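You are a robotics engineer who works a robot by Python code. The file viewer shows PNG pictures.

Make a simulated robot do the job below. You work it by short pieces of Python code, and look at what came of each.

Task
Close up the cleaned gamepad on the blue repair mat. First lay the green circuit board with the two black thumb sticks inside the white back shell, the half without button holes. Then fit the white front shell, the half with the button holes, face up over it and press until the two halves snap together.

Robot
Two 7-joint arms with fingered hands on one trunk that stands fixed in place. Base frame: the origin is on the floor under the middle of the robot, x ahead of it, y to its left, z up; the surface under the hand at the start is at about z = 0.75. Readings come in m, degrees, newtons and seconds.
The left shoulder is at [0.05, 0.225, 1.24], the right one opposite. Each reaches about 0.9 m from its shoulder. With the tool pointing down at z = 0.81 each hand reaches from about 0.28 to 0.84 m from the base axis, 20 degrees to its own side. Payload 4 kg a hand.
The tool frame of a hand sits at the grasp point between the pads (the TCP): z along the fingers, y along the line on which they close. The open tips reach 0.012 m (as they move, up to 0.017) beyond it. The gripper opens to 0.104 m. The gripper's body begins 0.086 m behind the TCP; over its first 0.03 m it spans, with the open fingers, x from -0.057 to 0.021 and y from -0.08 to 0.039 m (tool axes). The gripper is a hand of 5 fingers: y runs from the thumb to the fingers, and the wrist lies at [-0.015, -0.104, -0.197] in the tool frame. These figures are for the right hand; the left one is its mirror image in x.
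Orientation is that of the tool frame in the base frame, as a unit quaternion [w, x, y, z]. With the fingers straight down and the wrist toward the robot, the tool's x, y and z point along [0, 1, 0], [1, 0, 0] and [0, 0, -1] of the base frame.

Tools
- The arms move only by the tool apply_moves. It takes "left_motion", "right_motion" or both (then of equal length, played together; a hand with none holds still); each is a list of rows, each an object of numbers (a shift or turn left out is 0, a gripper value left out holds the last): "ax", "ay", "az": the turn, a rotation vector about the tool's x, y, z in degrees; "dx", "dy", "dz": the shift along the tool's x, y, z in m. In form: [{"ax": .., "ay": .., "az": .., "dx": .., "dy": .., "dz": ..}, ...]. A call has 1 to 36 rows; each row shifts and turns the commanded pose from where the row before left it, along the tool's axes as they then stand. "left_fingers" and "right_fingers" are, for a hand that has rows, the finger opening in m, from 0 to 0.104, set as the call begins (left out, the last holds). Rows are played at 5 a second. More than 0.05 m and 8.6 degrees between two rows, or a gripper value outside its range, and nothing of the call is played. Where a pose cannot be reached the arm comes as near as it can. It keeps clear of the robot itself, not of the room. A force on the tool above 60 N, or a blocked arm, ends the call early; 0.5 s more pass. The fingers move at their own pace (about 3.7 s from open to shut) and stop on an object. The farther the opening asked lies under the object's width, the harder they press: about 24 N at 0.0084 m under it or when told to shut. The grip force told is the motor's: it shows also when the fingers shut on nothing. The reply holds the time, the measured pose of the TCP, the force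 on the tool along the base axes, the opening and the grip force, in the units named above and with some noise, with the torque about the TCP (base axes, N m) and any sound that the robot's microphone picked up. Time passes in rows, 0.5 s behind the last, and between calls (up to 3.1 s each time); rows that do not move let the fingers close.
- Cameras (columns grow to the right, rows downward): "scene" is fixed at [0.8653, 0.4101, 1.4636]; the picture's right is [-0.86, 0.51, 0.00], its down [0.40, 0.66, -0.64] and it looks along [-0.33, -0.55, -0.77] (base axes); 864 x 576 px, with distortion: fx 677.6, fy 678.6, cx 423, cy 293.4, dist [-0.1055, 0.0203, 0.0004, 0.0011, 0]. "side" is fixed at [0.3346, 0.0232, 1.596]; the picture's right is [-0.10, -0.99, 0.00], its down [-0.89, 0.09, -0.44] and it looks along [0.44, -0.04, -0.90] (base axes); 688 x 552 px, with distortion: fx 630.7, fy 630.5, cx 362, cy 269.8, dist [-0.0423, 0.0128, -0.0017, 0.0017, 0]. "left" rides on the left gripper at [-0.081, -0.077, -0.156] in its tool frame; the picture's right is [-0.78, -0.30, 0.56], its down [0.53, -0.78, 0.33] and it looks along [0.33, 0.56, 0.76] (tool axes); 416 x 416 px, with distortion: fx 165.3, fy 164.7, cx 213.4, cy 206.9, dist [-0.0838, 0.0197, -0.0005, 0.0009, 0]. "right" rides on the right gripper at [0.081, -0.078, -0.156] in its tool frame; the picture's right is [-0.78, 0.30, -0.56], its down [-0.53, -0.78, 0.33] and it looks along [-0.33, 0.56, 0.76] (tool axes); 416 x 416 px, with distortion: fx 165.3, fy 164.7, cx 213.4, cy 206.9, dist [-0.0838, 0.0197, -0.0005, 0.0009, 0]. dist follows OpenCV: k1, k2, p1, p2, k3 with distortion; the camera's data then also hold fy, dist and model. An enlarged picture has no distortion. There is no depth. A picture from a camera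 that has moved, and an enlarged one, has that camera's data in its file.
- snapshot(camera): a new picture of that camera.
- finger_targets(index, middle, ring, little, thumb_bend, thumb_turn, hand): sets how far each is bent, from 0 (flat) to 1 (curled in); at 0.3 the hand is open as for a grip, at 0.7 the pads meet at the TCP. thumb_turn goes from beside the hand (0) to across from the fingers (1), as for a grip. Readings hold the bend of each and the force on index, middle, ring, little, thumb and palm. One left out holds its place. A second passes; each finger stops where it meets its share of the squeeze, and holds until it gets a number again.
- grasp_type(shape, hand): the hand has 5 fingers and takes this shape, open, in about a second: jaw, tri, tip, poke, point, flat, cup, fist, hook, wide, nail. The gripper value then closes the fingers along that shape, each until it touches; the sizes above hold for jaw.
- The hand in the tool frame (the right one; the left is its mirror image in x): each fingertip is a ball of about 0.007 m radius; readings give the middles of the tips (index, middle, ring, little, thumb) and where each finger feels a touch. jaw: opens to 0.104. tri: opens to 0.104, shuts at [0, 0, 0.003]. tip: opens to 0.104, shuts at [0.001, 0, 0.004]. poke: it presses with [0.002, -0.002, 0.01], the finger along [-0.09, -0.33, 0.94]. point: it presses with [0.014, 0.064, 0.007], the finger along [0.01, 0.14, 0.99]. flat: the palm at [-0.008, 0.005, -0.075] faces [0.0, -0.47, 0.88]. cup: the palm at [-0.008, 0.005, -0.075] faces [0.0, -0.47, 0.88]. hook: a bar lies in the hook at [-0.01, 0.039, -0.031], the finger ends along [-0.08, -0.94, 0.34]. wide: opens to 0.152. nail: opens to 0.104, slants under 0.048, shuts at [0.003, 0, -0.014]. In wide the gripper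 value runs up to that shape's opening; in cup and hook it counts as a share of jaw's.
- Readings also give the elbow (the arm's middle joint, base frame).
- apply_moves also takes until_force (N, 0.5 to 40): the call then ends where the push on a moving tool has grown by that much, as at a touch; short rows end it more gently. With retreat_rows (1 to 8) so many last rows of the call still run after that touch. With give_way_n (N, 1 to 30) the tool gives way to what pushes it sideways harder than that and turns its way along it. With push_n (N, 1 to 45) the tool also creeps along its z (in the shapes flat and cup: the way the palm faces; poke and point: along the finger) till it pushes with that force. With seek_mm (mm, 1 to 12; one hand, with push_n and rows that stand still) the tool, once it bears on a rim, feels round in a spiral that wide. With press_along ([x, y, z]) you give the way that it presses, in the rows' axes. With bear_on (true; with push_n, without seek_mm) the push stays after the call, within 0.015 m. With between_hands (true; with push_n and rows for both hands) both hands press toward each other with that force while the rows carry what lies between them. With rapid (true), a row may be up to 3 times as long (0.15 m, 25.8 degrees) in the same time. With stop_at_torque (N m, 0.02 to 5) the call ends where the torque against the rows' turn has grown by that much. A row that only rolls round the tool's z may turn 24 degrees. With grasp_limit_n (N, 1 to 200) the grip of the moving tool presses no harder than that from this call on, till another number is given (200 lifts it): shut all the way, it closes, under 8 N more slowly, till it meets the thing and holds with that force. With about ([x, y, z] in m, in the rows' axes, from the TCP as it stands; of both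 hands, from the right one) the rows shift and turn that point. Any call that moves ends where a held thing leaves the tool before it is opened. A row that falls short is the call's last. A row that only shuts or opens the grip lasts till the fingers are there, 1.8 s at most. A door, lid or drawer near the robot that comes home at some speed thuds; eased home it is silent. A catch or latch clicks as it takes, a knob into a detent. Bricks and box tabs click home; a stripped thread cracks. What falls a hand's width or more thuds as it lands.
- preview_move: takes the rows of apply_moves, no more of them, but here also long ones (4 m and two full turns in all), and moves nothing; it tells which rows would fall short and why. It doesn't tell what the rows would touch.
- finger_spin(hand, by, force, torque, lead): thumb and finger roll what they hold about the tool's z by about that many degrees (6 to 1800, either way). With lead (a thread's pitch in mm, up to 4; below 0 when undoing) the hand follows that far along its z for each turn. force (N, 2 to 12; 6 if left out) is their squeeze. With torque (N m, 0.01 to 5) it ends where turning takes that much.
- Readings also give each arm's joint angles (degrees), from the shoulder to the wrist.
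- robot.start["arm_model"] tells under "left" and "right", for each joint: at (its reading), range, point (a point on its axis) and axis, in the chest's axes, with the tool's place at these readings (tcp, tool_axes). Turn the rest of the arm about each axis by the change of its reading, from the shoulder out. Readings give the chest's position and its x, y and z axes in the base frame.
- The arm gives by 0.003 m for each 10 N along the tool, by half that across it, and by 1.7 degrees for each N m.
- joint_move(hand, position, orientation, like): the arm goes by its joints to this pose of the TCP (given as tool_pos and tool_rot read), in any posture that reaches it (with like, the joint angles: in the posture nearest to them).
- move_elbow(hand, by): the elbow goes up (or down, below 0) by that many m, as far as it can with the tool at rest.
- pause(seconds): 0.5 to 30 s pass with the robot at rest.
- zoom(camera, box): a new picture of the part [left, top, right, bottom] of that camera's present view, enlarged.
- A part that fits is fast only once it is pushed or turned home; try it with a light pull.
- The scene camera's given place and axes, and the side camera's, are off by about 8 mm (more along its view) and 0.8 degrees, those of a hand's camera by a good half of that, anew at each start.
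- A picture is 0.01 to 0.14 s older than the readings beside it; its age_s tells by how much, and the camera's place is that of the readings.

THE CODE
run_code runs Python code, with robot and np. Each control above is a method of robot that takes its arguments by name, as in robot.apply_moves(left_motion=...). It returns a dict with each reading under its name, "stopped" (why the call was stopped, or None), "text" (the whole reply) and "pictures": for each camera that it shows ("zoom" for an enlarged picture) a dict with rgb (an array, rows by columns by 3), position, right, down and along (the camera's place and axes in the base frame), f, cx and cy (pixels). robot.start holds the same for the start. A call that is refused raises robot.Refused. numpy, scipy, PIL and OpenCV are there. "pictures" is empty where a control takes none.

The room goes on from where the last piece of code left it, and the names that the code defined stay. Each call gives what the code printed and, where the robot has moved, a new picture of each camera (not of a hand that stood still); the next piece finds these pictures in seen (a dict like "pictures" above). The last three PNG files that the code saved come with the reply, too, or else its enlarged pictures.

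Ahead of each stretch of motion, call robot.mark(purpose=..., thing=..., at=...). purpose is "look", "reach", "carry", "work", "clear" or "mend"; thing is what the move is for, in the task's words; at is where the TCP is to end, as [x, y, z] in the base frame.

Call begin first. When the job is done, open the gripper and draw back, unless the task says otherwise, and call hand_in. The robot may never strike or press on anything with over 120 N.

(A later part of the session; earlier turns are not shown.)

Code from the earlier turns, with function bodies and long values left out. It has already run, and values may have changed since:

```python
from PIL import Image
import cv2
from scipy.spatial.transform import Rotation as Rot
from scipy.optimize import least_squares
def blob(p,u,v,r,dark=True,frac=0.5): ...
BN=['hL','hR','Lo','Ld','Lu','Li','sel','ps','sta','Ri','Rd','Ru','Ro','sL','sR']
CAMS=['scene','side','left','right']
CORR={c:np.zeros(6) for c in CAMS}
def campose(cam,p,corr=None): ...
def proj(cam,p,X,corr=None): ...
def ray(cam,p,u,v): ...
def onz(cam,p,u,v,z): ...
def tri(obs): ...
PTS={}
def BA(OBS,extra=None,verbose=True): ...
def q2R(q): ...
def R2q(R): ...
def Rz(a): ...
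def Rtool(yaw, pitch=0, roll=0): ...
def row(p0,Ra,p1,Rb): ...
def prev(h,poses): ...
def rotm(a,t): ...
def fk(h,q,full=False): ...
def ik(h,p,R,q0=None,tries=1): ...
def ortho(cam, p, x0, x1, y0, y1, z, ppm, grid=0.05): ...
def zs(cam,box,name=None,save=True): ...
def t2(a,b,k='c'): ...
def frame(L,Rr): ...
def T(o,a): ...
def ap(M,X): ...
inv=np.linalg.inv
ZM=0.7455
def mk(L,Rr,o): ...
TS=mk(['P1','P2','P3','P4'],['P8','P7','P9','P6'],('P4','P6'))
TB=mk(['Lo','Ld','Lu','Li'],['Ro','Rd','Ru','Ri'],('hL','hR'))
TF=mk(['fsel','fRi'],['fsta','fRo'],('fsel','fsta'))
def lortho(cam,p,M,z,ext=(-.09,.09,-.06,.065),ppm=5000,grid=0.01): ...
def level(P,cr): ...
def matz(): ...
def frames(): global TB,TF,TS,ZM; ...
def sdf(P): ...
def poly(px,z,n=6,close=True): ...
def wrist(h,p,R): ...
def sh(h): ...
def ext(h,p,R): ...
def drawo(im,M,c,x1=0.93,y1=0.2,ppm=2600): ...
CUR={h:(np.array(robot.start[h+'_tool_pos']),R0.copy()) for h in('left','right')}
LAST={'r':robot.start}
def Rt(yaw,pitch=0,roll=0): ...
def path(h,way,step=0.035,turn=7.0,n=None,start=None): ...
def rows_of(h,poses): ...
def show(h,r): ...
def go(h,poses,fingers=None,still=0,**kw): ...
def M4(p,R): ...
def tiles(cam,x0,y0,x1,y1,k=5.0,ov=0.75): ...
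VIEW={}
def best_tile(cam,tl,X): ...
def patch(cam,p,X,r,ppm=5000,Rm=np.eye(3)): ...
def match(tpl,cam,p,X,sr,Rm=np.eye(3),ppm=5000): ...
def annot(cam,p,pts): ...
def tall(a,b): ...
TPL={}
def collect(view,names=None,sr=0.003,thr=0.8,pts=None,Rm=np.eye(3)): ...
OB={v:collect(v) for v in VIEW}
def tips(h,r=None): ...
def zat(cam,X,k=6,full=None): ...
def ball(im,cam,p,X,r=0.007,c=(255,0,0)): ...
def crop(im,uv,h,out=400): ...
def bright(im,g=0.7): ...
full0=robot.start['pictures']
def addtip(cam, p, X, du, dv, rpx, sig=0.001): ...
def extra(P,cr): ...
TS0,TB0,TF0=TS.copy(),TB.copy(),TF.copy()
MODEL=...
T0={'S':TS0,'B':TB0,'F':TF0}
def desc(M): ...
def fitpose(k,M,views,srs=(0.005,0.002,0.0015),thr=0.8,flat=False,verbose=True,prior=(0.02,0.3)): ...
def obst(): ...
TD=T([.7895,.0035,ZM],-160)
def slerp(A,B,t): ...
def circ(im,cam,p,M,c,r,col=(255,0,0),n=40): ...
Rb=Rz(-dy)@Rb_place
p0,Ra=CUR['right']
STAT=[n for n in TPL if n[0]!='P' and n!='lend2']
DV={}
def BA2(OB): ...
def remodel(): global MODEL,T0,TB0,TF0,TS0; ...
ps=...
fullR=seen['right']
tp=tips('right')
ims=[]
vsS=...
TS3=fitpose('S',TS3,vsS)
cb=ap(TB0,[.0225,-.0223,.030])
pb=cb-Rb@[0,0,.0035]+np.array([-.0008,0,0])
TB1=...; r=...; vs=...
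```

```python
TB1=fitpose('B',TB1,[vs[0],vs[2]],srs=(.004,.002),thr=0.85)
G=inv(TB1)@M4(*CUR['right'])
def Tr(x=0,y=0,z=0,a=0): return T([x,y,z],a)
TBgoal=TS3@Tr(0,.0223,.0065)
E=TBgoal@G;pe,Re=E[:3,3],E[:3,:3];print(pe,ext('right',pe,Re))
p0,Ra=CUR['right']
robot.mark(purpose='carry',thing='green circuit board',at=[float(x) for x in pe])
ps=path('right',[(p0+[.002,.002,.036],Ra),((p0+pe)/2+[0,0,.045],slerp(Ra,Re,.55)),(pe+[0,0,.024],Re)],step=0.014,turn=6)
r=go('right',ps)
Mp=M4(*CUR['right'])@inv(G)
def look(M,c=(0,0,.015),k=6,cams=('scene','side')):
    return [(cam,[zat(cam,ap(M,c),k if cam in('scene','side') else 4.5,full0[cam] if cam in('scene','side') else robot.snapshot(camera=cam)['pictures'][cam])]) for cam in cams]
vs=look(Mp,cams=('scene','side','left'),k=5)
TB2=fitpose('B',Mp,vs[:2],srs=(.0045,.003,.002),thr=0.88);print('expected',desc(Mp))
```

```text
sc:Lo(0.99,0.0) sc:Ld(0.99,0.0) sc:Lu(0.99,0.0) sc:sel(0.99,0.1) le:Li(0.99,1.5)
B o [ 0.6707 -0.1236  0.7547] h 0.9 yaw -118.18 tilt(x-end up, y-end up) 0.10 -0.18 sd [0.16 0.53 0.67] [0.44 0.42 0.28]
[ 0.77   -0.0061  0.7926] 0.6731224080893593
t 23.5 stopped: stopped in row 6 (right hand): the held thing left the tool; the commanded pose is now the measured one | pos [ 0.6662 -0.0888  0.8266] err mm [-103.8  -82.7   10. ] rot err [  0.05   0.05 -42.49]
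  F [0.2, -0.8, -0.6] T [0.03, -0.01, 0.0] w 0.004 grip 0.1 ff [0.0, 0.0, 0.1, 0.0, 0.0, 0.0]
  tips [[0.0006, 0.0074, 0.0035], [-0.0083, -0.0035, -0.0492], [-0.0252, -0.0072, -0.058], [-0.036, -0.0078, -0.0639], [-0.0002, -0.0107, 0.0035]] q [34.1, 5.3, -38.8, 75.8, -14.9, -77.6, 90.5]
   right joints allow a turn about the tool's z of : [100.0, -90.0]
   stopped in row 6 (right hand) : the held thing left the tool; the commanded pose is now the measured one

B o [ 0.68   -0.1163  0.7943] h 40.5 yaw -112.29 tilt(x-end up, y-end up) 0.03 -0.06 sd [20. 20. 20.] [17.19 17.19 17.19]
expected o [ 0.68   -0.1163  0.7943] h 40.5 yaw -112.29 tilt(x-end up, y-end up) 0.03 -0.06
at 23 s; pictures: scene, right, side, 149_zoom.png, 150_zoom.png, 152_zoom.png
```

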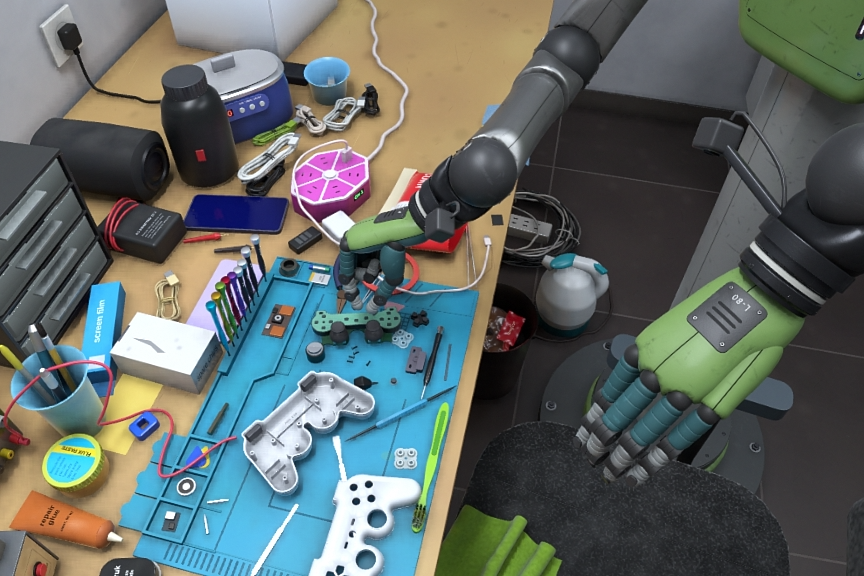

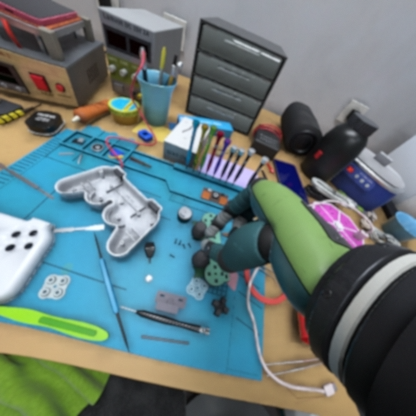

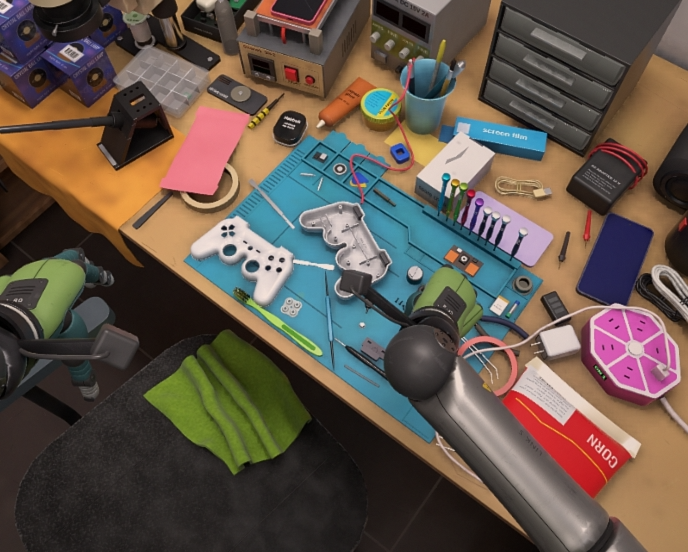

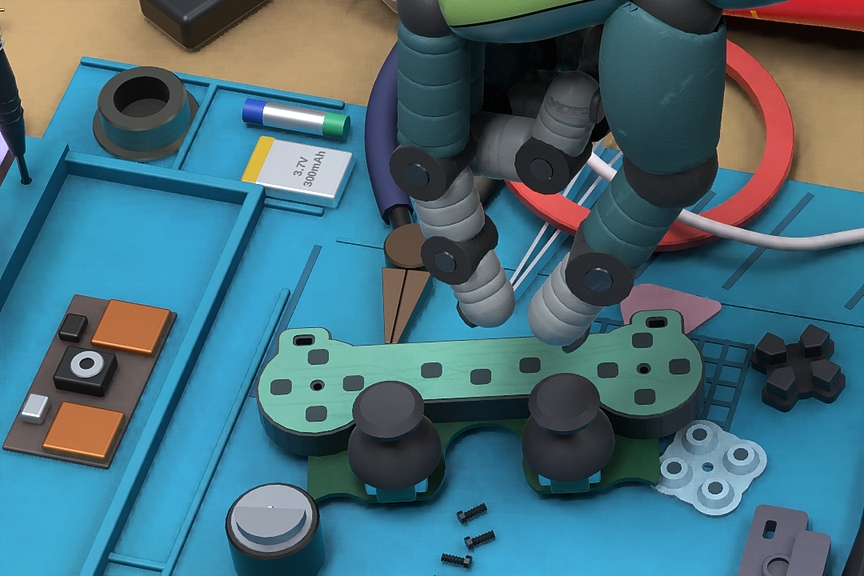

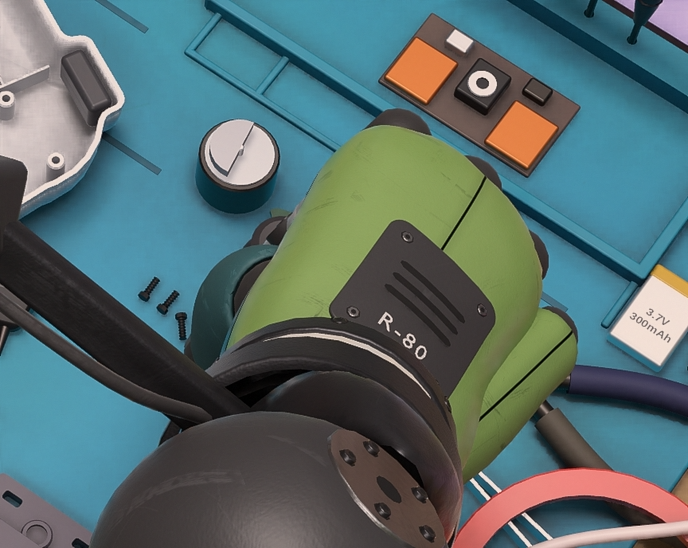

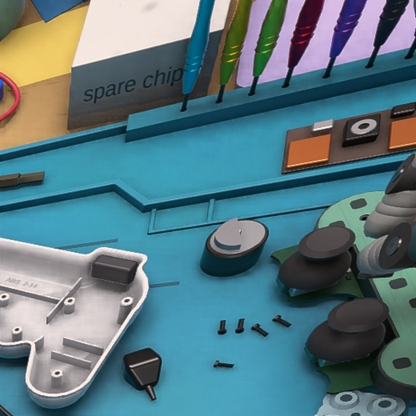

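```python
p=vs[0][1][0]
a=onz('scene',p,281,387,ZM+.0147);b=onz('scene',p,679,366,ZM+.0147)
Mg=T([*((a+b)/2)[:2],ZM],np.degrees(np.arctan2(b[1]-a[1],b[0]-a[0])))
vs=look(Mg,cams=('scene','left','right'),k=6)
TB3=fitpose('B',Mg,vs[:2],srs=(.003,.002),thr=0.88)
TB3f=fitpose('B',Mg,vs[:1],srs=(.003,.002),thr=0.88,flat=True)
sk=[.0225,-.0223,.03]
for M in(TB1,TB3,TB3f): print(Rz(-53.2).T@(ap(M,sk)-ap(TB0,sk))*1000)
ims=[cv2.resize(bright(v[1][0]['rgb'],.6),None,fx=1.5,fy=1.5,interpolation=cv2.INTER_CUBIC) for v in vs[1:]]
Image.fromarray(np.hstack(ims)).save('a.png');Image.fromarray(bright(vs[0][1][0]['rgb'],.6)).save('b.png')
```

```text
sc:Lo(0.99,0.0) sc:Ld(0.99,0.1) sc:Lu(0.99,0.0) sc:sel(0.99,0.1) sc:ps(0.98,0.2) sc:sta(0.97,0.3) sc:Ri(0.99,0.2) sc:Rd(0.99,0.1) sc:Ru(0.97,0.3) sc:Ro(0.99,0.1) le:Lo(0.99,1.2) le:ps(0.98,1.2) le:Rd(0.99,1.0)
B o [ 0.6713 -0.1142  0.7544] h 0.6 yaw -116.45 tilt(x-end up, y-end up) 0.10 -0.08 sd [0.1  0.26 0.32] [0.3  0.25 0.17]
sc:Lo(0.99,0.1) sc:Ld(0.99,0.1) sc:Lu(0.99,0.0) sc:sel(0.99,0.0) sc:ps(0.98,0.1) sc:sta(0.97,0.3) sc:Ri(0.99,0.1) sc:Rd(0.99,0.1) sc:Ru(0.97,0.1) sc:Ro(0.99,0.1)
B o [ 0.6711 -0.1146  0.7538] h 0.0 yaw -116.37 tilt(x-end up, y-end up) -0.00 -0.00 sd [0.02 0.03 0.01] [0.01 0.01 0.04]
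[-0.9201  0.2835  1.0257]
[-8.4368  5.5241  0.6204]
[-8.255   5.1169  0.0001]
at 23 s; pictures: a.png, b.png
```

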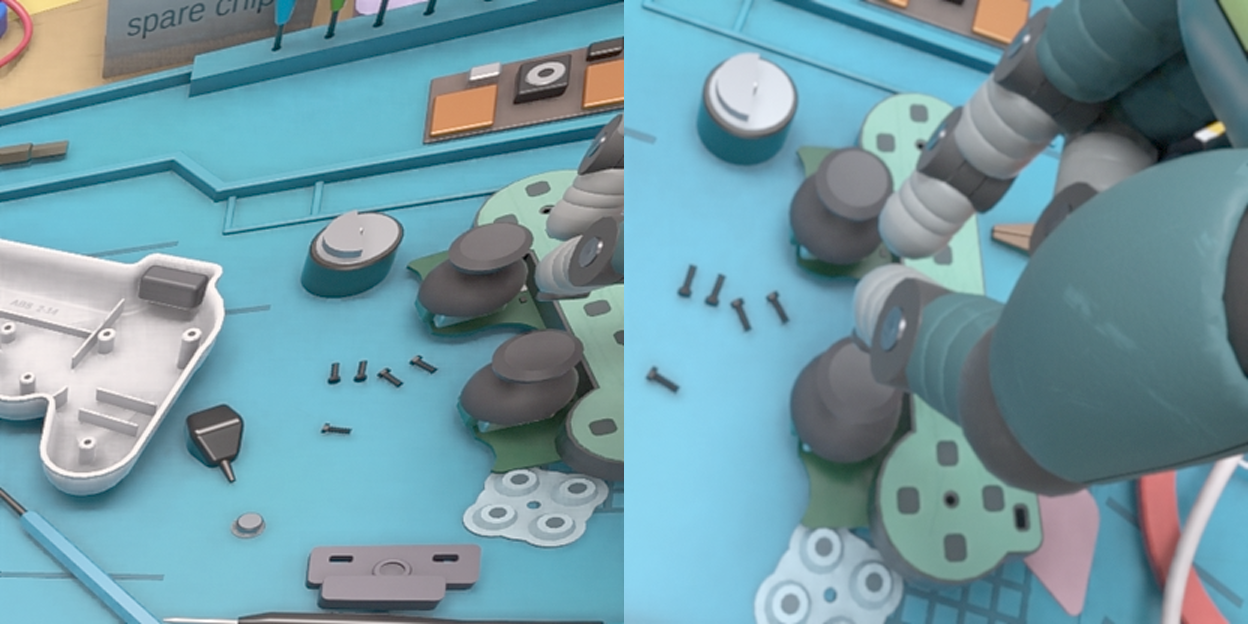

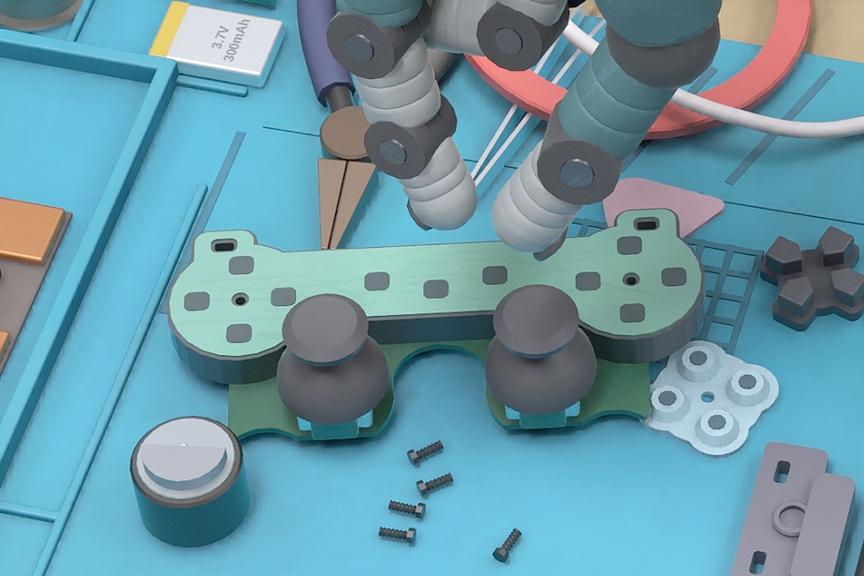

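```python
TB3=TB3f
Rb=Rt(-43,4,4)
cb=ap(TB3,[.0225,-.0223,.0258]);pb=cb-Rb@[0,0,.0035]
robot.mark(purpose='mend',thing='green circuit board',at=[float(x) for x in pb])
r=robot.grasp_type(shape='tri',hand='right');show('right',r)
r=go('right',path('right',[(pb+[0,0,.018],Rb)],n=7),fingers=0.036)
```

```text
t 24.4 stopped: None | pos [ 0.6663 -0.0889  0.8268] err mm [ 0.1 -0.1  0.2] rot err [ 0.03 -0.13  0.14]
  F [-0.8, 0.3, -0.8] T [-0.02, -0.01, 0.02] w 0.094 grip 0.1 ff [0.0, 0.0, 0.1, 0.0, 0.1, 0.1]
  tips [[0.0082, 0.055, 0.0034], [-0.009, 0.0518, 0.0042], [-0.0256, -0.0063, -0.054], [-0.0359, -0.0074, -0.0615], [-0.0001, -0.0581, 0.0021]] q [34.0, 5.3, -38.8, 75.9, -14.8, -77.5, 90.4]
t 26.2 stopped: None | pos [ 0.6621 -0.0834  0.8005] err mm [ 1.6  1.2 -0.6] rot err [-0.31 -0.15  0.07]
  F [-0.5, 0.5, 1.0] T [0.01, -0.03, 0.02] w 0.0358 grip 0.0 ff [0.0, 0.0, 0.0, 0.1, 0.1, 0.1]
  tips [[0.0094, 0.0245, 0.0042], [-0.0091, 0.0256, 0.0042], [-0.0256, -0.0063, -0.054], [-0.0361, -0.0077, -0.0617], [0.0003, -0.0259, 0.0029]] q [39.9, 0.5, -42.2, 63.6, -14.2, -83.7, 81.6]
   right joints allow a turn about the tool's z of : [50.0, -140.0]
at 26 s; pictures: scene, right, side
```

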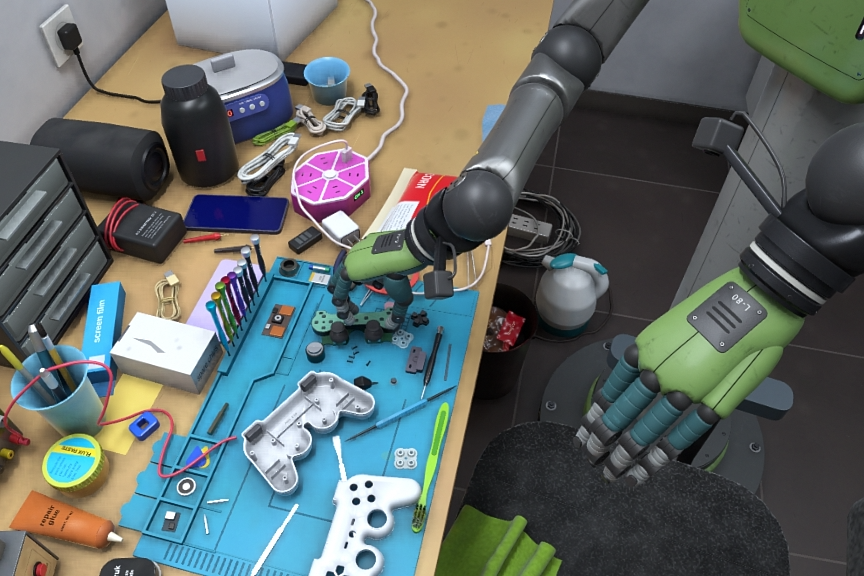

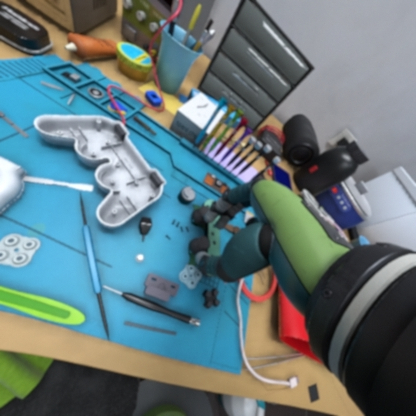

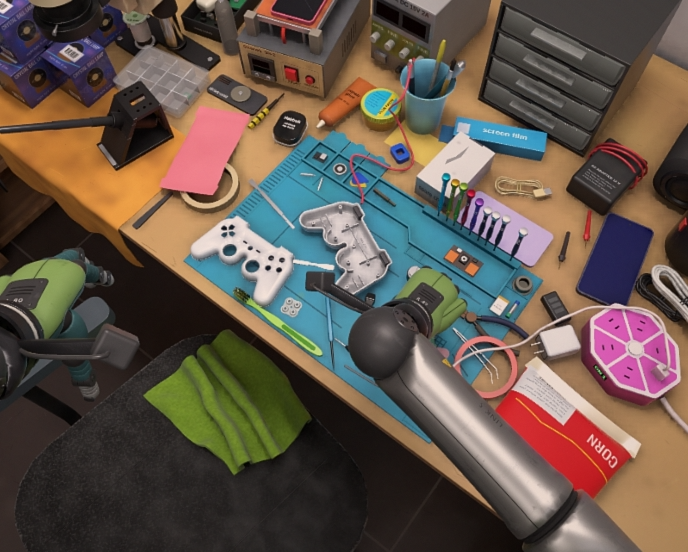

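```python
pb=cb-Rb@[0,.0019,.0035]+np.array([-.001,-.0005,.0004])
r=go('right',path('right',[(pb,Rb)],n=4),fingers=0.028,until_force=4)
if not r['stopped']:
    r=go('right',[],fingers=0.0,still=3,grasp_limit_n=12)
    vs=look(TB3,c=(0,-.01,.02),cams=('scene','left'))
    TB4=fitpose('B',TB3,vs,srs=(.004,.003,.002),thr=0.88);print('was',desc(TB3))
    Image.fromarray(bright(vs[0][1][0]['rgb'],.6)).save('a.png')
    p=zat('left',cb,6,full0['left']);Image.fromarray(cv2.resize(bright(p['rgb'],.6),None,fx=1.7,fy=1.7,interpolation=cv2.INTER_CUBIC)).save('b.png')
```

```text
t 27.5 stopped: None | pos [ 0.6588 -0.0835  0.7826] err mm [ 0.7  0.4 -0.8] rot err [-0.31 -0.15  0.07]
  F [1.3, -0.5, 0.0] T [-0.02, -0.03, -0.02] w 0.026 grip 0.1 ff [0.0, 0.1, 0.1, 0.0, 0.0, 0.1]
  tips [[0.008, 0.0176, 0.0032], [-0.0093, 0.0193, 0.0032], [-0.025, -0.0069, -0.0562], [-0.0361, -0.0074, -0.0632], [0.0011, -0.0156, 0.0022]] q [38.9, 0.2, -42.5, 61.5, -15.0, -81.4, 82.9]
   right joints allow a turn about the tool's z of : [40.0, -140.0]
t 29.4 stopped: None | pos [ 0.659  -0.0835  0.783 ] err mm [ 0.9  0.4 -0.4] rot err [-0.52 -0.24  0.06]
  F [0.1, -0.4, 0.4] T [-0.01, -0.01, 0.01] w 0.0069 grip 9.1 ff [4.8, 4.3, 0.1, 0.1, 8.1, 0.1]
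  tips [[0.0092, 0.0107, 0.005], [-0.0074, 0.0106, 0.0038], [-0.0248, -0.0064, -0.0629], [-0.0355, -0.0073, -0.0673], [0.0001, -0.0124, 0.0029]] q [38.9, 0.2, -42.5, 61.5, -15.0, -81.4, 82.9]
   left_mean force : [0.1, -0.04, 0.03]
   right_mean force : [0.09, -0.08, 0.01]
   right_touch : [[0.0065, 0.0071, 0.0037], [-0.0044, 0.0078, 0.0022], None, None, [-0.0004, -0.0085, 0.0015]]
   right joints allow a turn about the tool's z of : [40.0, -140.0]
sc:Lo(0.99,0.1) sc:Ld(0.99,0.0) sc:Lu(0.99,0.0) sc:Ri(0.93,0.0)
B o [ 0.6716 -0.1145  0.7539] h 0.1 yaw -113.81 tilt(x-end up, y-end up) 1.23 0.15 sd [0.18 0.59 0.75] [0.43 0.4  0.28]
was o [ 0.6711 -0.1146  0.7538] h 0.0 yaw -116.37 tilt(x-end up, y-end up) -0.00 -0.00
at 29 s; pictures: scene, right, side, a.png, b.png
```

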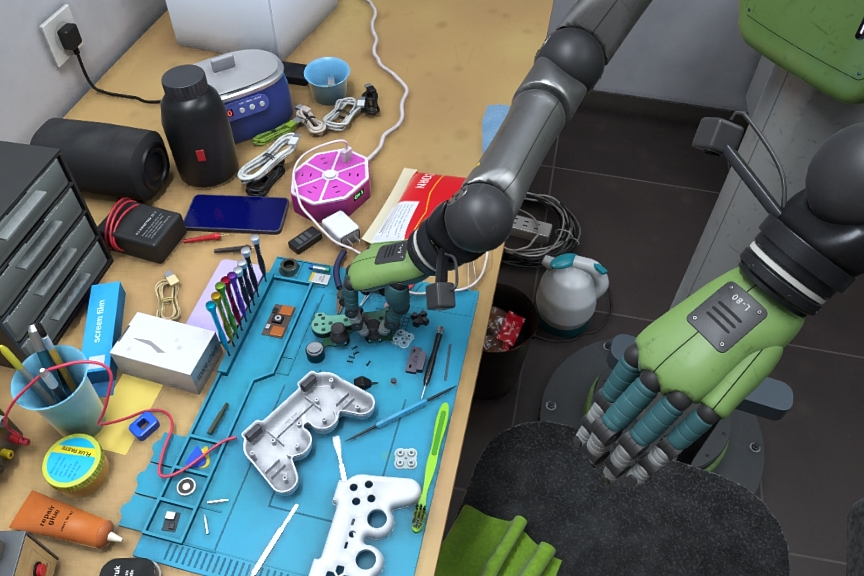

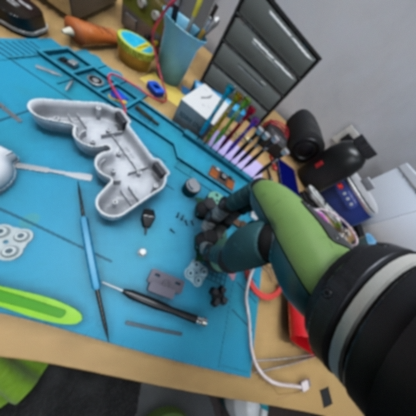

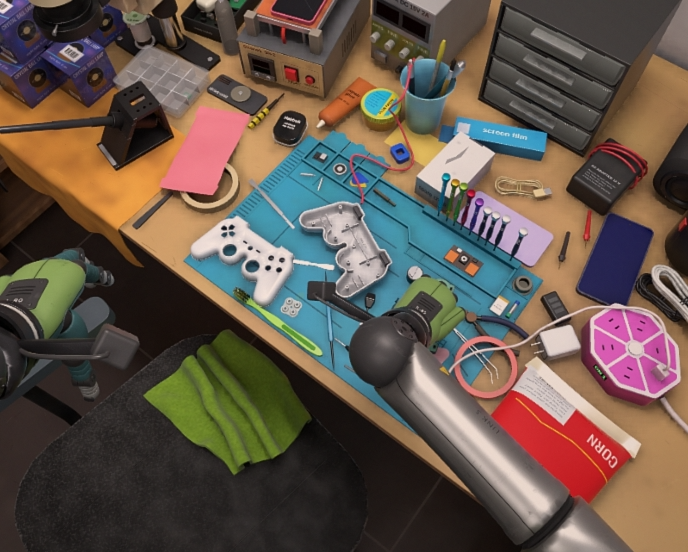

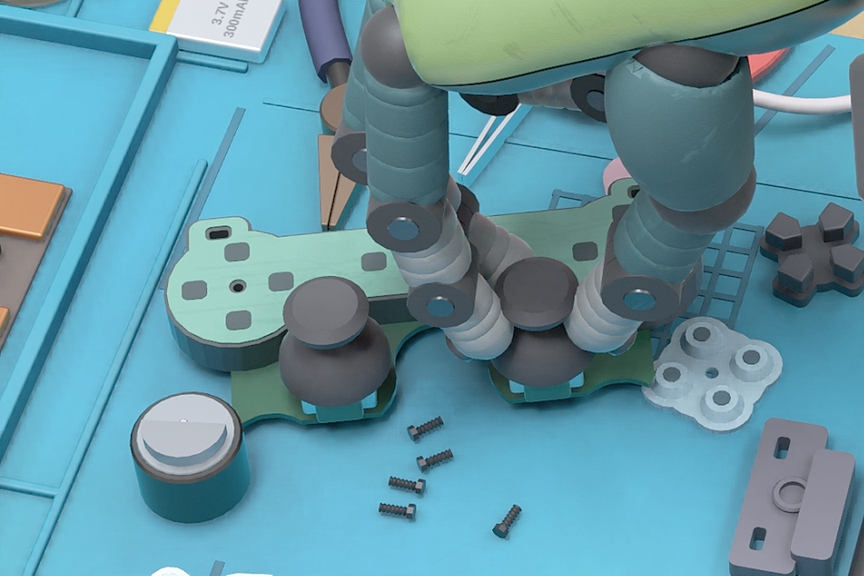

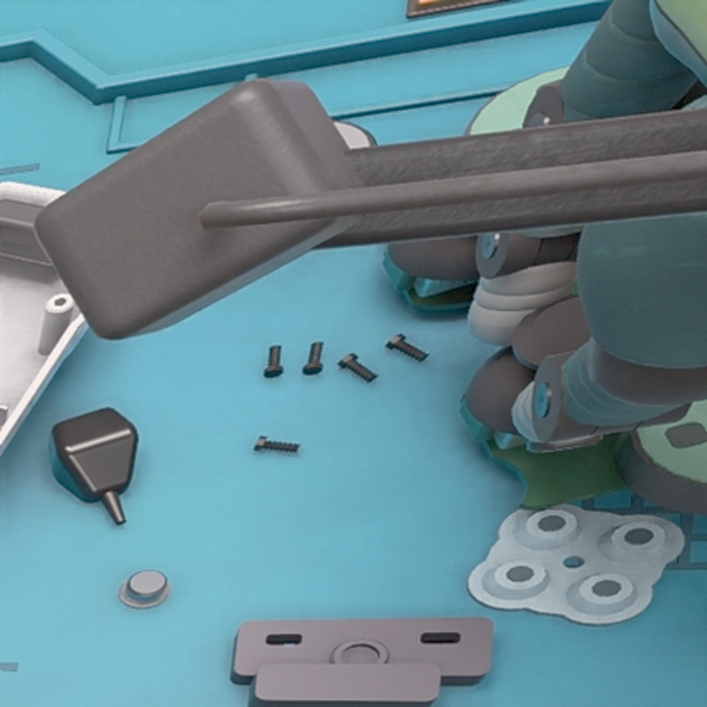

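```python
G=inv(TB4)@M4(*CUR['right'])
robot.mark(purpose='carry',thing='green circuit board',at=[0.768,-0.005,0.791])
r=go('right',path('right',[(pb+[0,0,.009],Rb)],n=3),still=2)
Mp=M4(*CUR['right'])@inv(G)
vs=look(Mp,c=(0,-.01,.02),cams=('scene','right'))
TB5=fitpose('B',Mp,vs[:1],srs=(.0045,.003,.002),thr=0.88);print('expected',desc(Mp))
Image.fromarray(bright(vs[0][1][0]['rgb'],.6)).save('a.png')
Image.fromarray(cv2.resize(bright(vs[1][1][0]['rgb'],.6),None,fx=1.7,fy=1.7,interpolation=cv2.INTER_CUBIC)).save('b.png')
```

```text
t 30.6 stopped: None | pos [ 0.6582 -0.0834  0.7924] err mm [0.1 0.5 0. ] rot err [-0.3  -0.14 -0.08]
  F [-0.4, 0.9, -0.8] T [0.01, -0.02, -0.01] w 0.0069 grip 8.7 ff [5.1, 4.4, 0.0, 0.1, 7.3, 0.0]
  tips [[0.0092, 0.0107, 0.005], [-0.0074, 0.0106, 0.0038], [-0.0244, -0.0051, -0.0658], [-0.037, -0.0045, -0.07], [0.0001, -0.0124, 0.0029]] q [39.1, 0.3, -42.1, 63.0, -14.8, -82.7, 82.2]
   left_mean force : [-0.41, 0.27, 0.24]
   right_mean force : [-0.06, -0.06, -0.21]
   right_touch : [[0.0065, 0.0075, 0.0041], [-0.0052, 0.0072, 0.0015], None, None, [-0.0003, -0.008, -0.0002]]
   right joints allow a turn about the tool's z of : [50.0, -150.0]

B o [ 0.6716 -0.1145  0.7629] h 9.1 yaw -113.81 tilt(x-end up, y-end up) 1.23 0.15 sd [20. 20. 20.] [17.19 17.19 17.19]
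expected o [ 0.6716 -0.1145  0.7629] h 9.1 yaw -113.81 tilt(x-end up, y-end up) 1.23 0.15
at 31 s; pictures: scene, right, side, a.png, b.png
```

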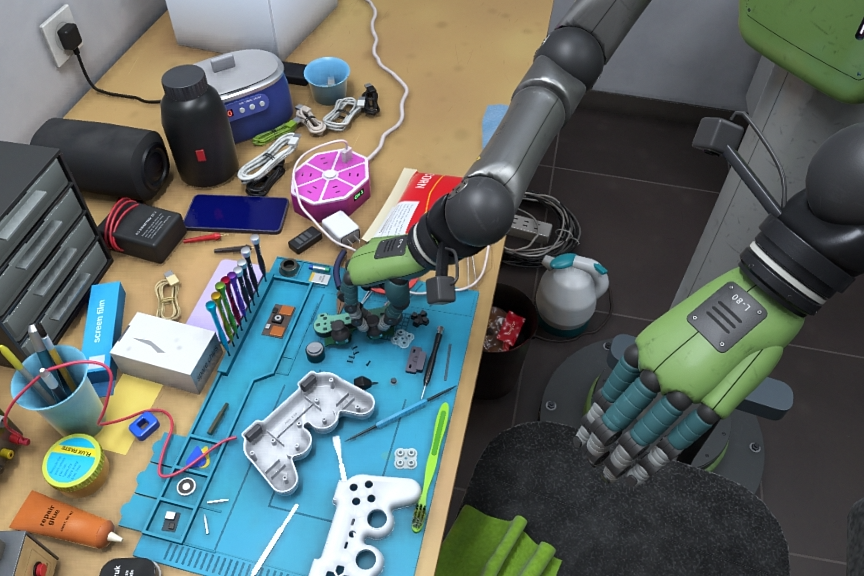

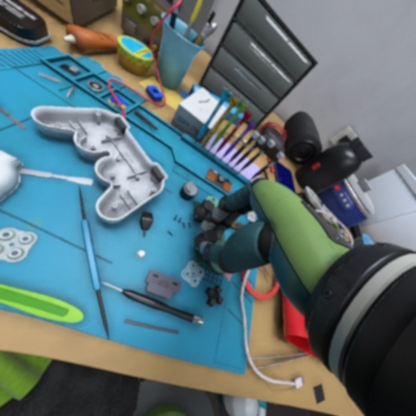

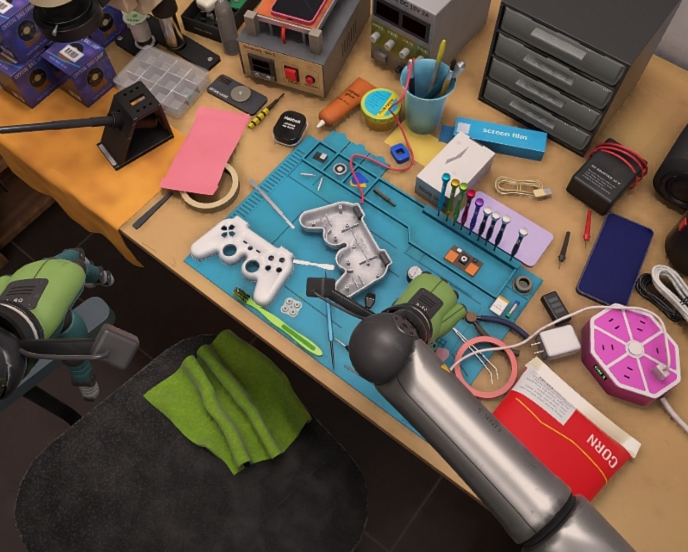

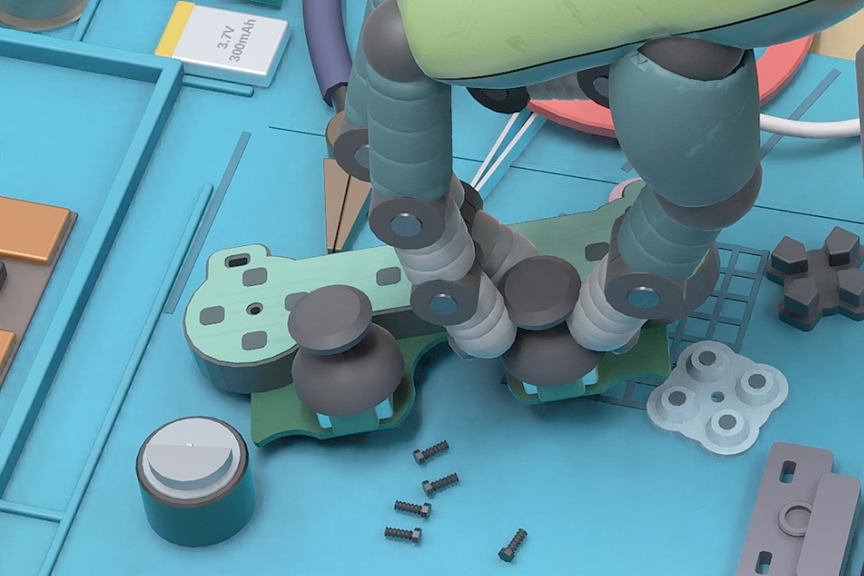

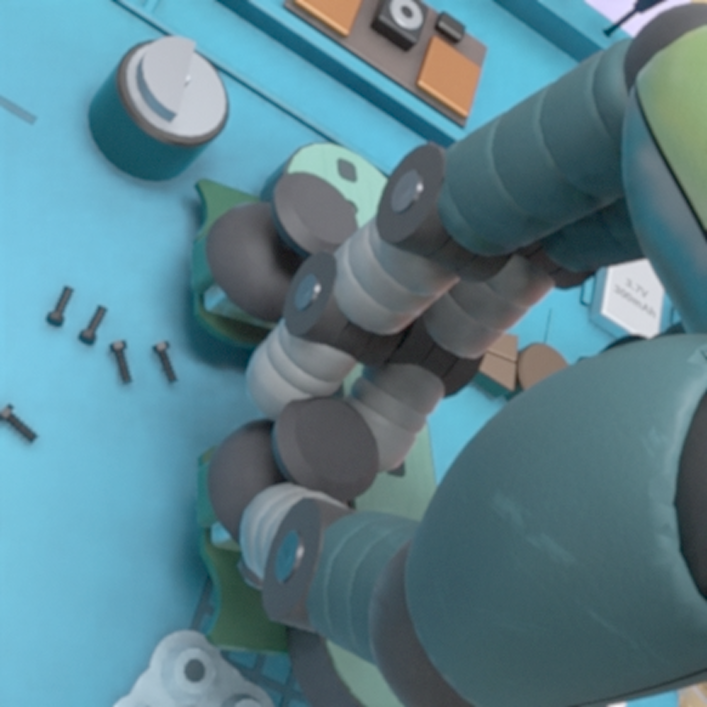

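```python
def manfit(k,M,obs,extra_pts={},prior=(0.02,0.5)):
    mod=dict(MODEL[k]);mod.update(extra_pts)
    def mk_(x):
        N=M.copy();N[:3,3]+=x[:3];N[:3,:3]=Rot.from_rotvec(x[3:]).as_matrix()@M[:3,:3];return N
    s=least_squares(lambda x:np.concatenate([proj(c,p,ap(mk_(x),mod[n]))-(u,v) for c,p,n,u,v in obs]+[x[:3]/prior[0],x[3:]/prior[1]]),np.zeros(6),x_scale=1e-3)
    return mk_(s.x)
BX={'cL':np.array([-.0225,-.0223,.0326]),'cR':np.array([.0225,-.0223,.0326])}
p=vs[0][1][0];q=vs[1][1][0]
Mg=manfit('B',Mp,[('scene',p,'Lo',212,315),('scene',p,'Lu',255,276),('scene',p,'Ld',254,341),('scene',p,'sel',388,276),('scene',p,'Ri',597,252),('scene',p,'cL',329,312),('right',q,'Lo',347/1.7,170/1.7)],BX)
print(desc(Mg))
TB5=fitpose('B',Mg,vs,srs=(.002,.0015),thr=0.85,prior=(.002,.05))
ims=[]
for cam,pp_ in(('scene',p),('right',q)):
    im=bright(pp_['rgb'],.6)
    for sx in(-.0225,.0225):
        circ(im,cam,pp_,TB5,(sx,-.0223,.0326),.0072);circ(im,cam,pp_,TB5,(sx,-.0223,.0312),.0093,(255,255,0));circ(im,cam,pp_,TB5,(sx,-.0223,.015),.012,(0,255,0))
    ims.append(crop(im,proj(cam,pp_,ap(TB5,[0,-.0224,.025])),170,640))
Image.fromarray(np.hstack(ims)).save('a.png')
rr=LAST['r'];Mt=M4(rr['right_tool_pos'],q2R(rr['right_tool_rot']))
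for t_,c_ in zip(rr['right_touch'],rr['right_fingertips']):
    if t_: print('touch',(ap(inv(TB5)@Mt,t_)-[.0225,-.0223,0])*1000,'centre',(ap(inv(TB5)@Mt,c_)-[.0225,-.0223,0])*1000)
print(rr['right_bend'])
```

```text
o [ 0.6685 -0.1127  0.7572] h 3.4 yaw -114.50 tilt(x-end up, y-end up) 7.10 -5.51
sc:Lo(0.99,0.2) sc:Ld(0.99,0.1) sc:Lu(0.99,0.1) sc:sel(0.90,0.2) ri:Lo(0.98,1.1)
B o [ 0.6685 -0.1126  0.7577] h 3.8 yaw -114.65 tilt(x-end up, y-end up) 7.40 -4.74 sd [0.15 0.49 0.65] [0.39 0.38 0.24]
touch [-6.7427 -6.3927 27.5897] centre [-10.7364  -7.9362  27.5028]
touch [-2.2731  4.5271 29.7162] centre [-5.2447  7.7612 28.1669]
touch [10.6469 -4.8811 28.1353] centre [13.9104 -6.4861 24.1474]
[0.66, 0.68, 1.0, 1.0, 0.66, 1.0]
at 31 s; pictures: a.png
```

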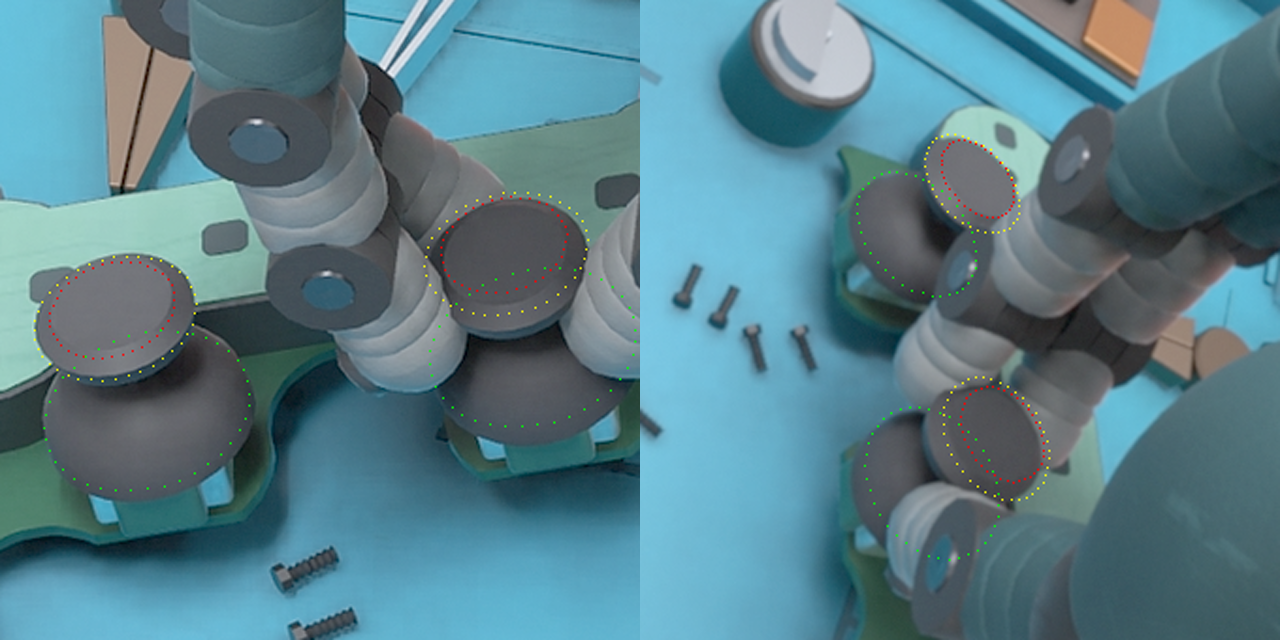

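```python
Rb2=Rt(-43,12,2)
c0=CUR['right'][0]+Rb@[0,0,.003]
r=go('right',path('right',[(c0-Rb2@[0,0,.003]+[0,0,-.002],Rb2)],n=3),still=3)
Mp=TB4@Tr(0,0,.006)
vs=look(Mp,c=(0,-.01,.02),cams=('scene','right'))
Image.fromarray(bright(vs[0][1][0]['rgb'],.6)).save('a.png')
Image.fromarray(cv2.resize(bright(vs[1][1][0]['rgb'],.6),None,fx=1.7,fy=1.7,interpolation=cv2.INTER_CUBIC)).save('b.png')
TB6=fitpose('B',Mp,vs[:1],srs=(.0045,.003,.002),thr=0.88);print('expected',desc(Mp))
TB6b=fitpose('B',TB5,vs[:1],srs=(.0045,.003,.002),thr=0.88)
```

```text
t 31.9 stopped: None | pos [ 0.6607 -0.0839  0.7893] err mm [ 2.8 -0.4 -1. ] rot err [0.11 0.01 0.1 ]
  F [1.0, 0.2, -0.2] T [-0.02, 0.02, 0.01] w 0.0069 grip 9.2 ff [5.1, 4.6, 0.0, 0.1, 7.5, 0.0]
  tips [[0.0092, 0.0107, 0.005], [-0.0074, 0.0106, 0.0038], [-0.0244, -0.0051, -0.0658], [-0.037, -0.0045, -0.07], [0.0001, -0.0124, 0.0029]] q [38.8, -0.6, -46.4, 61.0, -22.0, -82.9, 86.1]
   left_mean force : [-0.06, -0.04, 0.06]
   right_mean force : [-0.09, -0.1, -0.53]
   right_touch : [[0.0064, 0.0068, 0.0039], [-0.0053, 0.0076, 0.0032], None, None, [0.0003, -0.0074, 0.0008]]
   right joints allow a turn about the tool's z of : [40.0, -150.0]
sc:Lo(0.99,0.1) sc:Ld(0.99,0.0) sc:Lu(0.99,0.1) sc:sel(0.98,0.3) sc:Ri(0.98,0.1)
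B o [ 0.6728 -0.1119  0.7572] h 3.4 yaw -114.66 tilt(x-end up, y-end up) 2.22 -9.28 sd [0.19 0.59 0.76] [0.36 0.31 0.26]
expected o [ 0.6717 -0.1145  0.7599] h 6.1 yaw -113.81 tilt(x-end up, y-end up) 1.23 0.15
sc:Lo(0.99,0.1) sc:Ld(0.99,0.0) sc:Lu(0.99,0.0) sc:sel(0.98,0.3) sc:Ri(0.98,0.1)
B o [ 0.6728 -0.1119  0.7572] h 3.4 yaw -114.66 tilt(x-end up, y-end up) 2.23 -9.28 sd [0.19 0.59 0.76] [0.35 0.33 0.24]
at 32 s; pictures: scene, right, side, a.png, b.png
```

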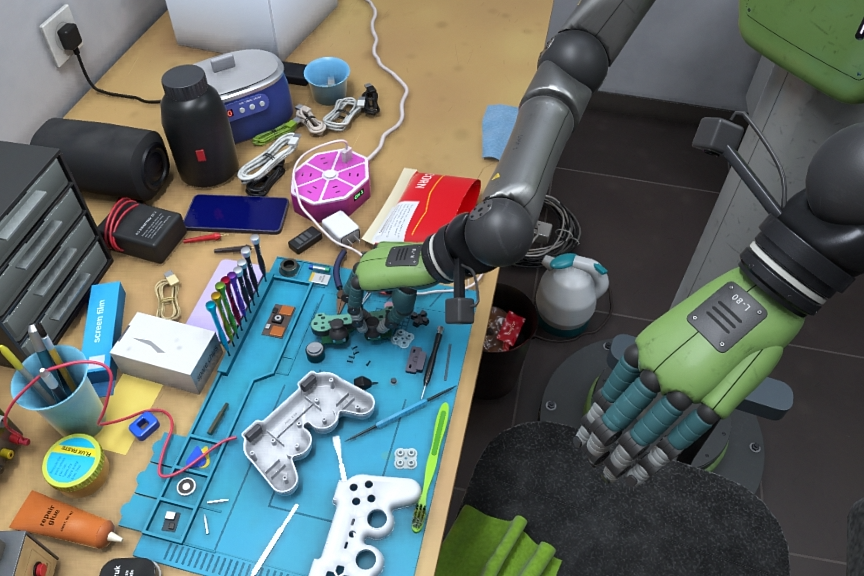

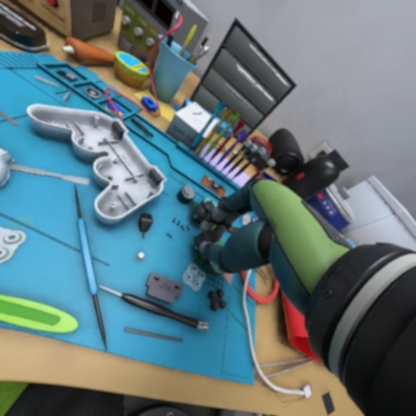

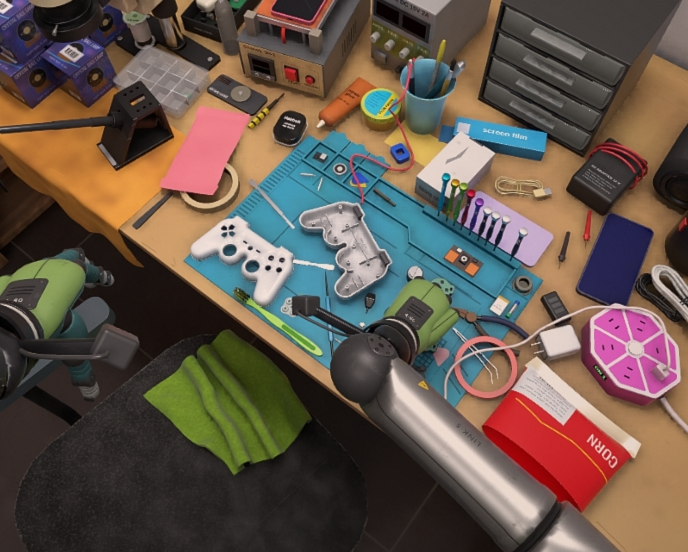

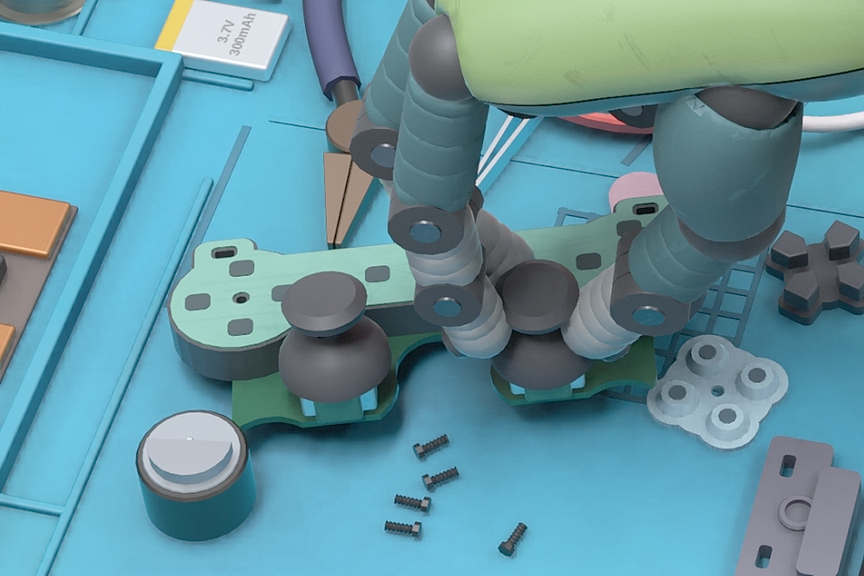

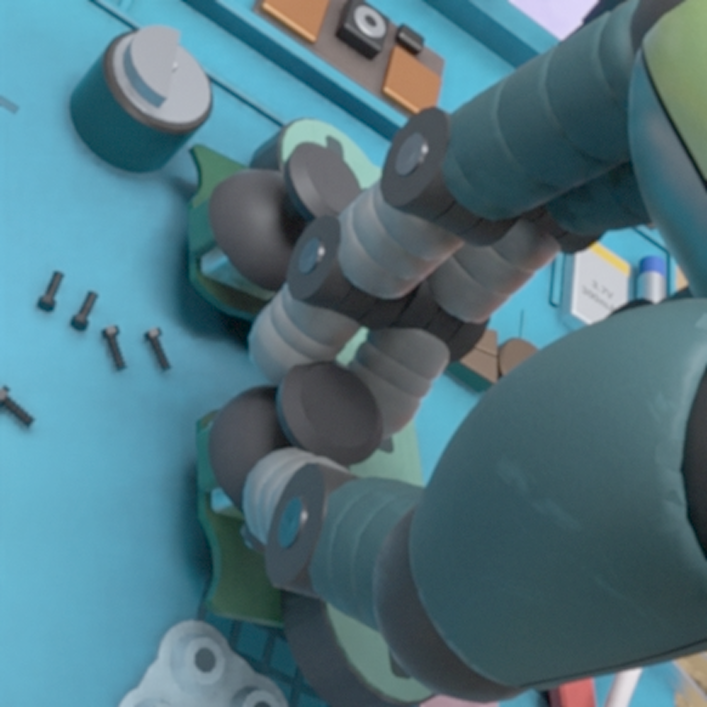

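```python
PIV=np.array([.0225,-.0223,.014])
def tilt_about(h,M,c,tx,ty,d=(0,0,0),yaw=0):
    # lower the part's x-end by tx and its y-end by ty degrees, about point c
    a=np.degrees(np.arctan2(M[1,0],M[0,0]))
    Q=Rz(yaw)@Rot.from_rotvec(Rz(a)@np.radians([-ty,tx,0])).as_matrix()
    p,R=CUR[h];return c+Q@(p-c)+np.array(d),Q@R
def ypr(R):
    y=R[:,1];yaw=np.degrees(np.arctan2(y[1],y[0]));pi=np.degrees(np.arcsin(y[2]));return np.round([yaw,pi,np.degrees(np.arctan2(R[2,0],-R[2,2]))],1)
w=tilt_about('right',TB6,ap(TB6,PIV),8,-8,(0,0,.003));print(w[0],ypr(w[1]))
r=go('right',path('right',[w],n=4),still=3)
def around(M,c,tx,ty,d=(0,0,0)):
    a=np.degrees(np.arctan2(M[1,0],M[0,0]));Q=Rot.from_rotvec(Rz(a)@np.radians([-ty,tx,0])).as_matrix()
    N=M.copy();N[:3,:3]=Q@M[:3,:3];N[:3,3]=c+Q@(M[:3,3]-c)+d;return N
def score(k,M,views,sr=.003):
    t=0
    for cam,tl in views:
        for n,X in MODEL[k].items():
            X=ap(M,X);p=best_tile(cam,tl,X)
            if p is not None:
                uv,sc,d=match(TPL[n][0],cam,p,X,sr,M[:3,:3]@T0[k][:3,:3].T);t+=max(0,sc-.88)
    return t
Mp=around(TB6,ap(TB6,PIV),3,-4,(0,0,.003))
vs=look(Mp,c=(0,-.01,.02),cams=('scene','side'))
cands=[around(TB6,ap(TB6,PIV),a,b,(0,0,.003)) for a in(-6,-3,0,3,6,9) for b in(-10,-5,0,5)]
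Mg=max(cands,key=lambda M:score('B',M,vs))
TB7=fitpose('B',Mg,vs,srs=(.003,.002,.002),thr=0.88);print('pivot h',(ap(TB7,PIV)[2]-ZM)*1000-14)
Image.fromarray(bright(vs[0][1][0]['rgb'],.6)).save('a.png')
```

```text
[ 0.6569 -0.0808  0.7925] [-41.4  22.1  -3.4]
t 33.4 stopped: None | pos [ 0.658  -0.0811  0.7933] err mm [ 1.1 -0.3  0.8] rot err [-0.28 -0.16  0.23]
  F [-0.3, 0.4, -0.6] T [0.02, 0.03, 0.03] w 0.0069 grip 9.3 ff [5.2, 4.6, 0.0, 0.0, 7.5, 0.0]
  tips [[0.0092, 0.0107, 0.005], [-0.0074, 0.0106, 0.0038], [-0.0244, -0.0051, -0.0658], [-0.037, -0.0045, -0.07], [0.0001, -0.0124, 0.0029]] q [41.9, -2.1, -57.1, 55.4, -26.3, -87.1, 91.5]
   left_mean force : [0.07, -0.04, -0.09]
   right_mean force : [-0.26, 0.44, -0.79]
   right_touch : [[0.0057, 0.0073, 0.0034], [-0.0045, 0.0067, 0.0025], None, None, [0.0002, -0.0072, 0.0004]]
   right joints allow a turn about the tool's z of : [30.0, -160.0]
sc:Lo(0.99,0.1) sc:Ld(0.99,0.1) sc:Lu(0.99,0.1) sc:Li(0.95,0.3) sc:sel(0.97,0.2) sc:Ri(0.92,0.3) sc:Ru(0.93,0.1) si:Lo(1.00,0.1) si:Ld(0.99,0.1) si:Lu(1.00,0.1) si:Li(1.00,0.1)
B o [ 0.6734 -0.1144  0.7669] h 13.0 yaw -113.94 tilt(x-end up, y-end up) -5.79 -1.32 sd [0.04 0.13 0.12] [0.34 0.2  0.14]
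pivot h 11.208018020106636
at 33 s; pictures: scene, right, side, a.png
```

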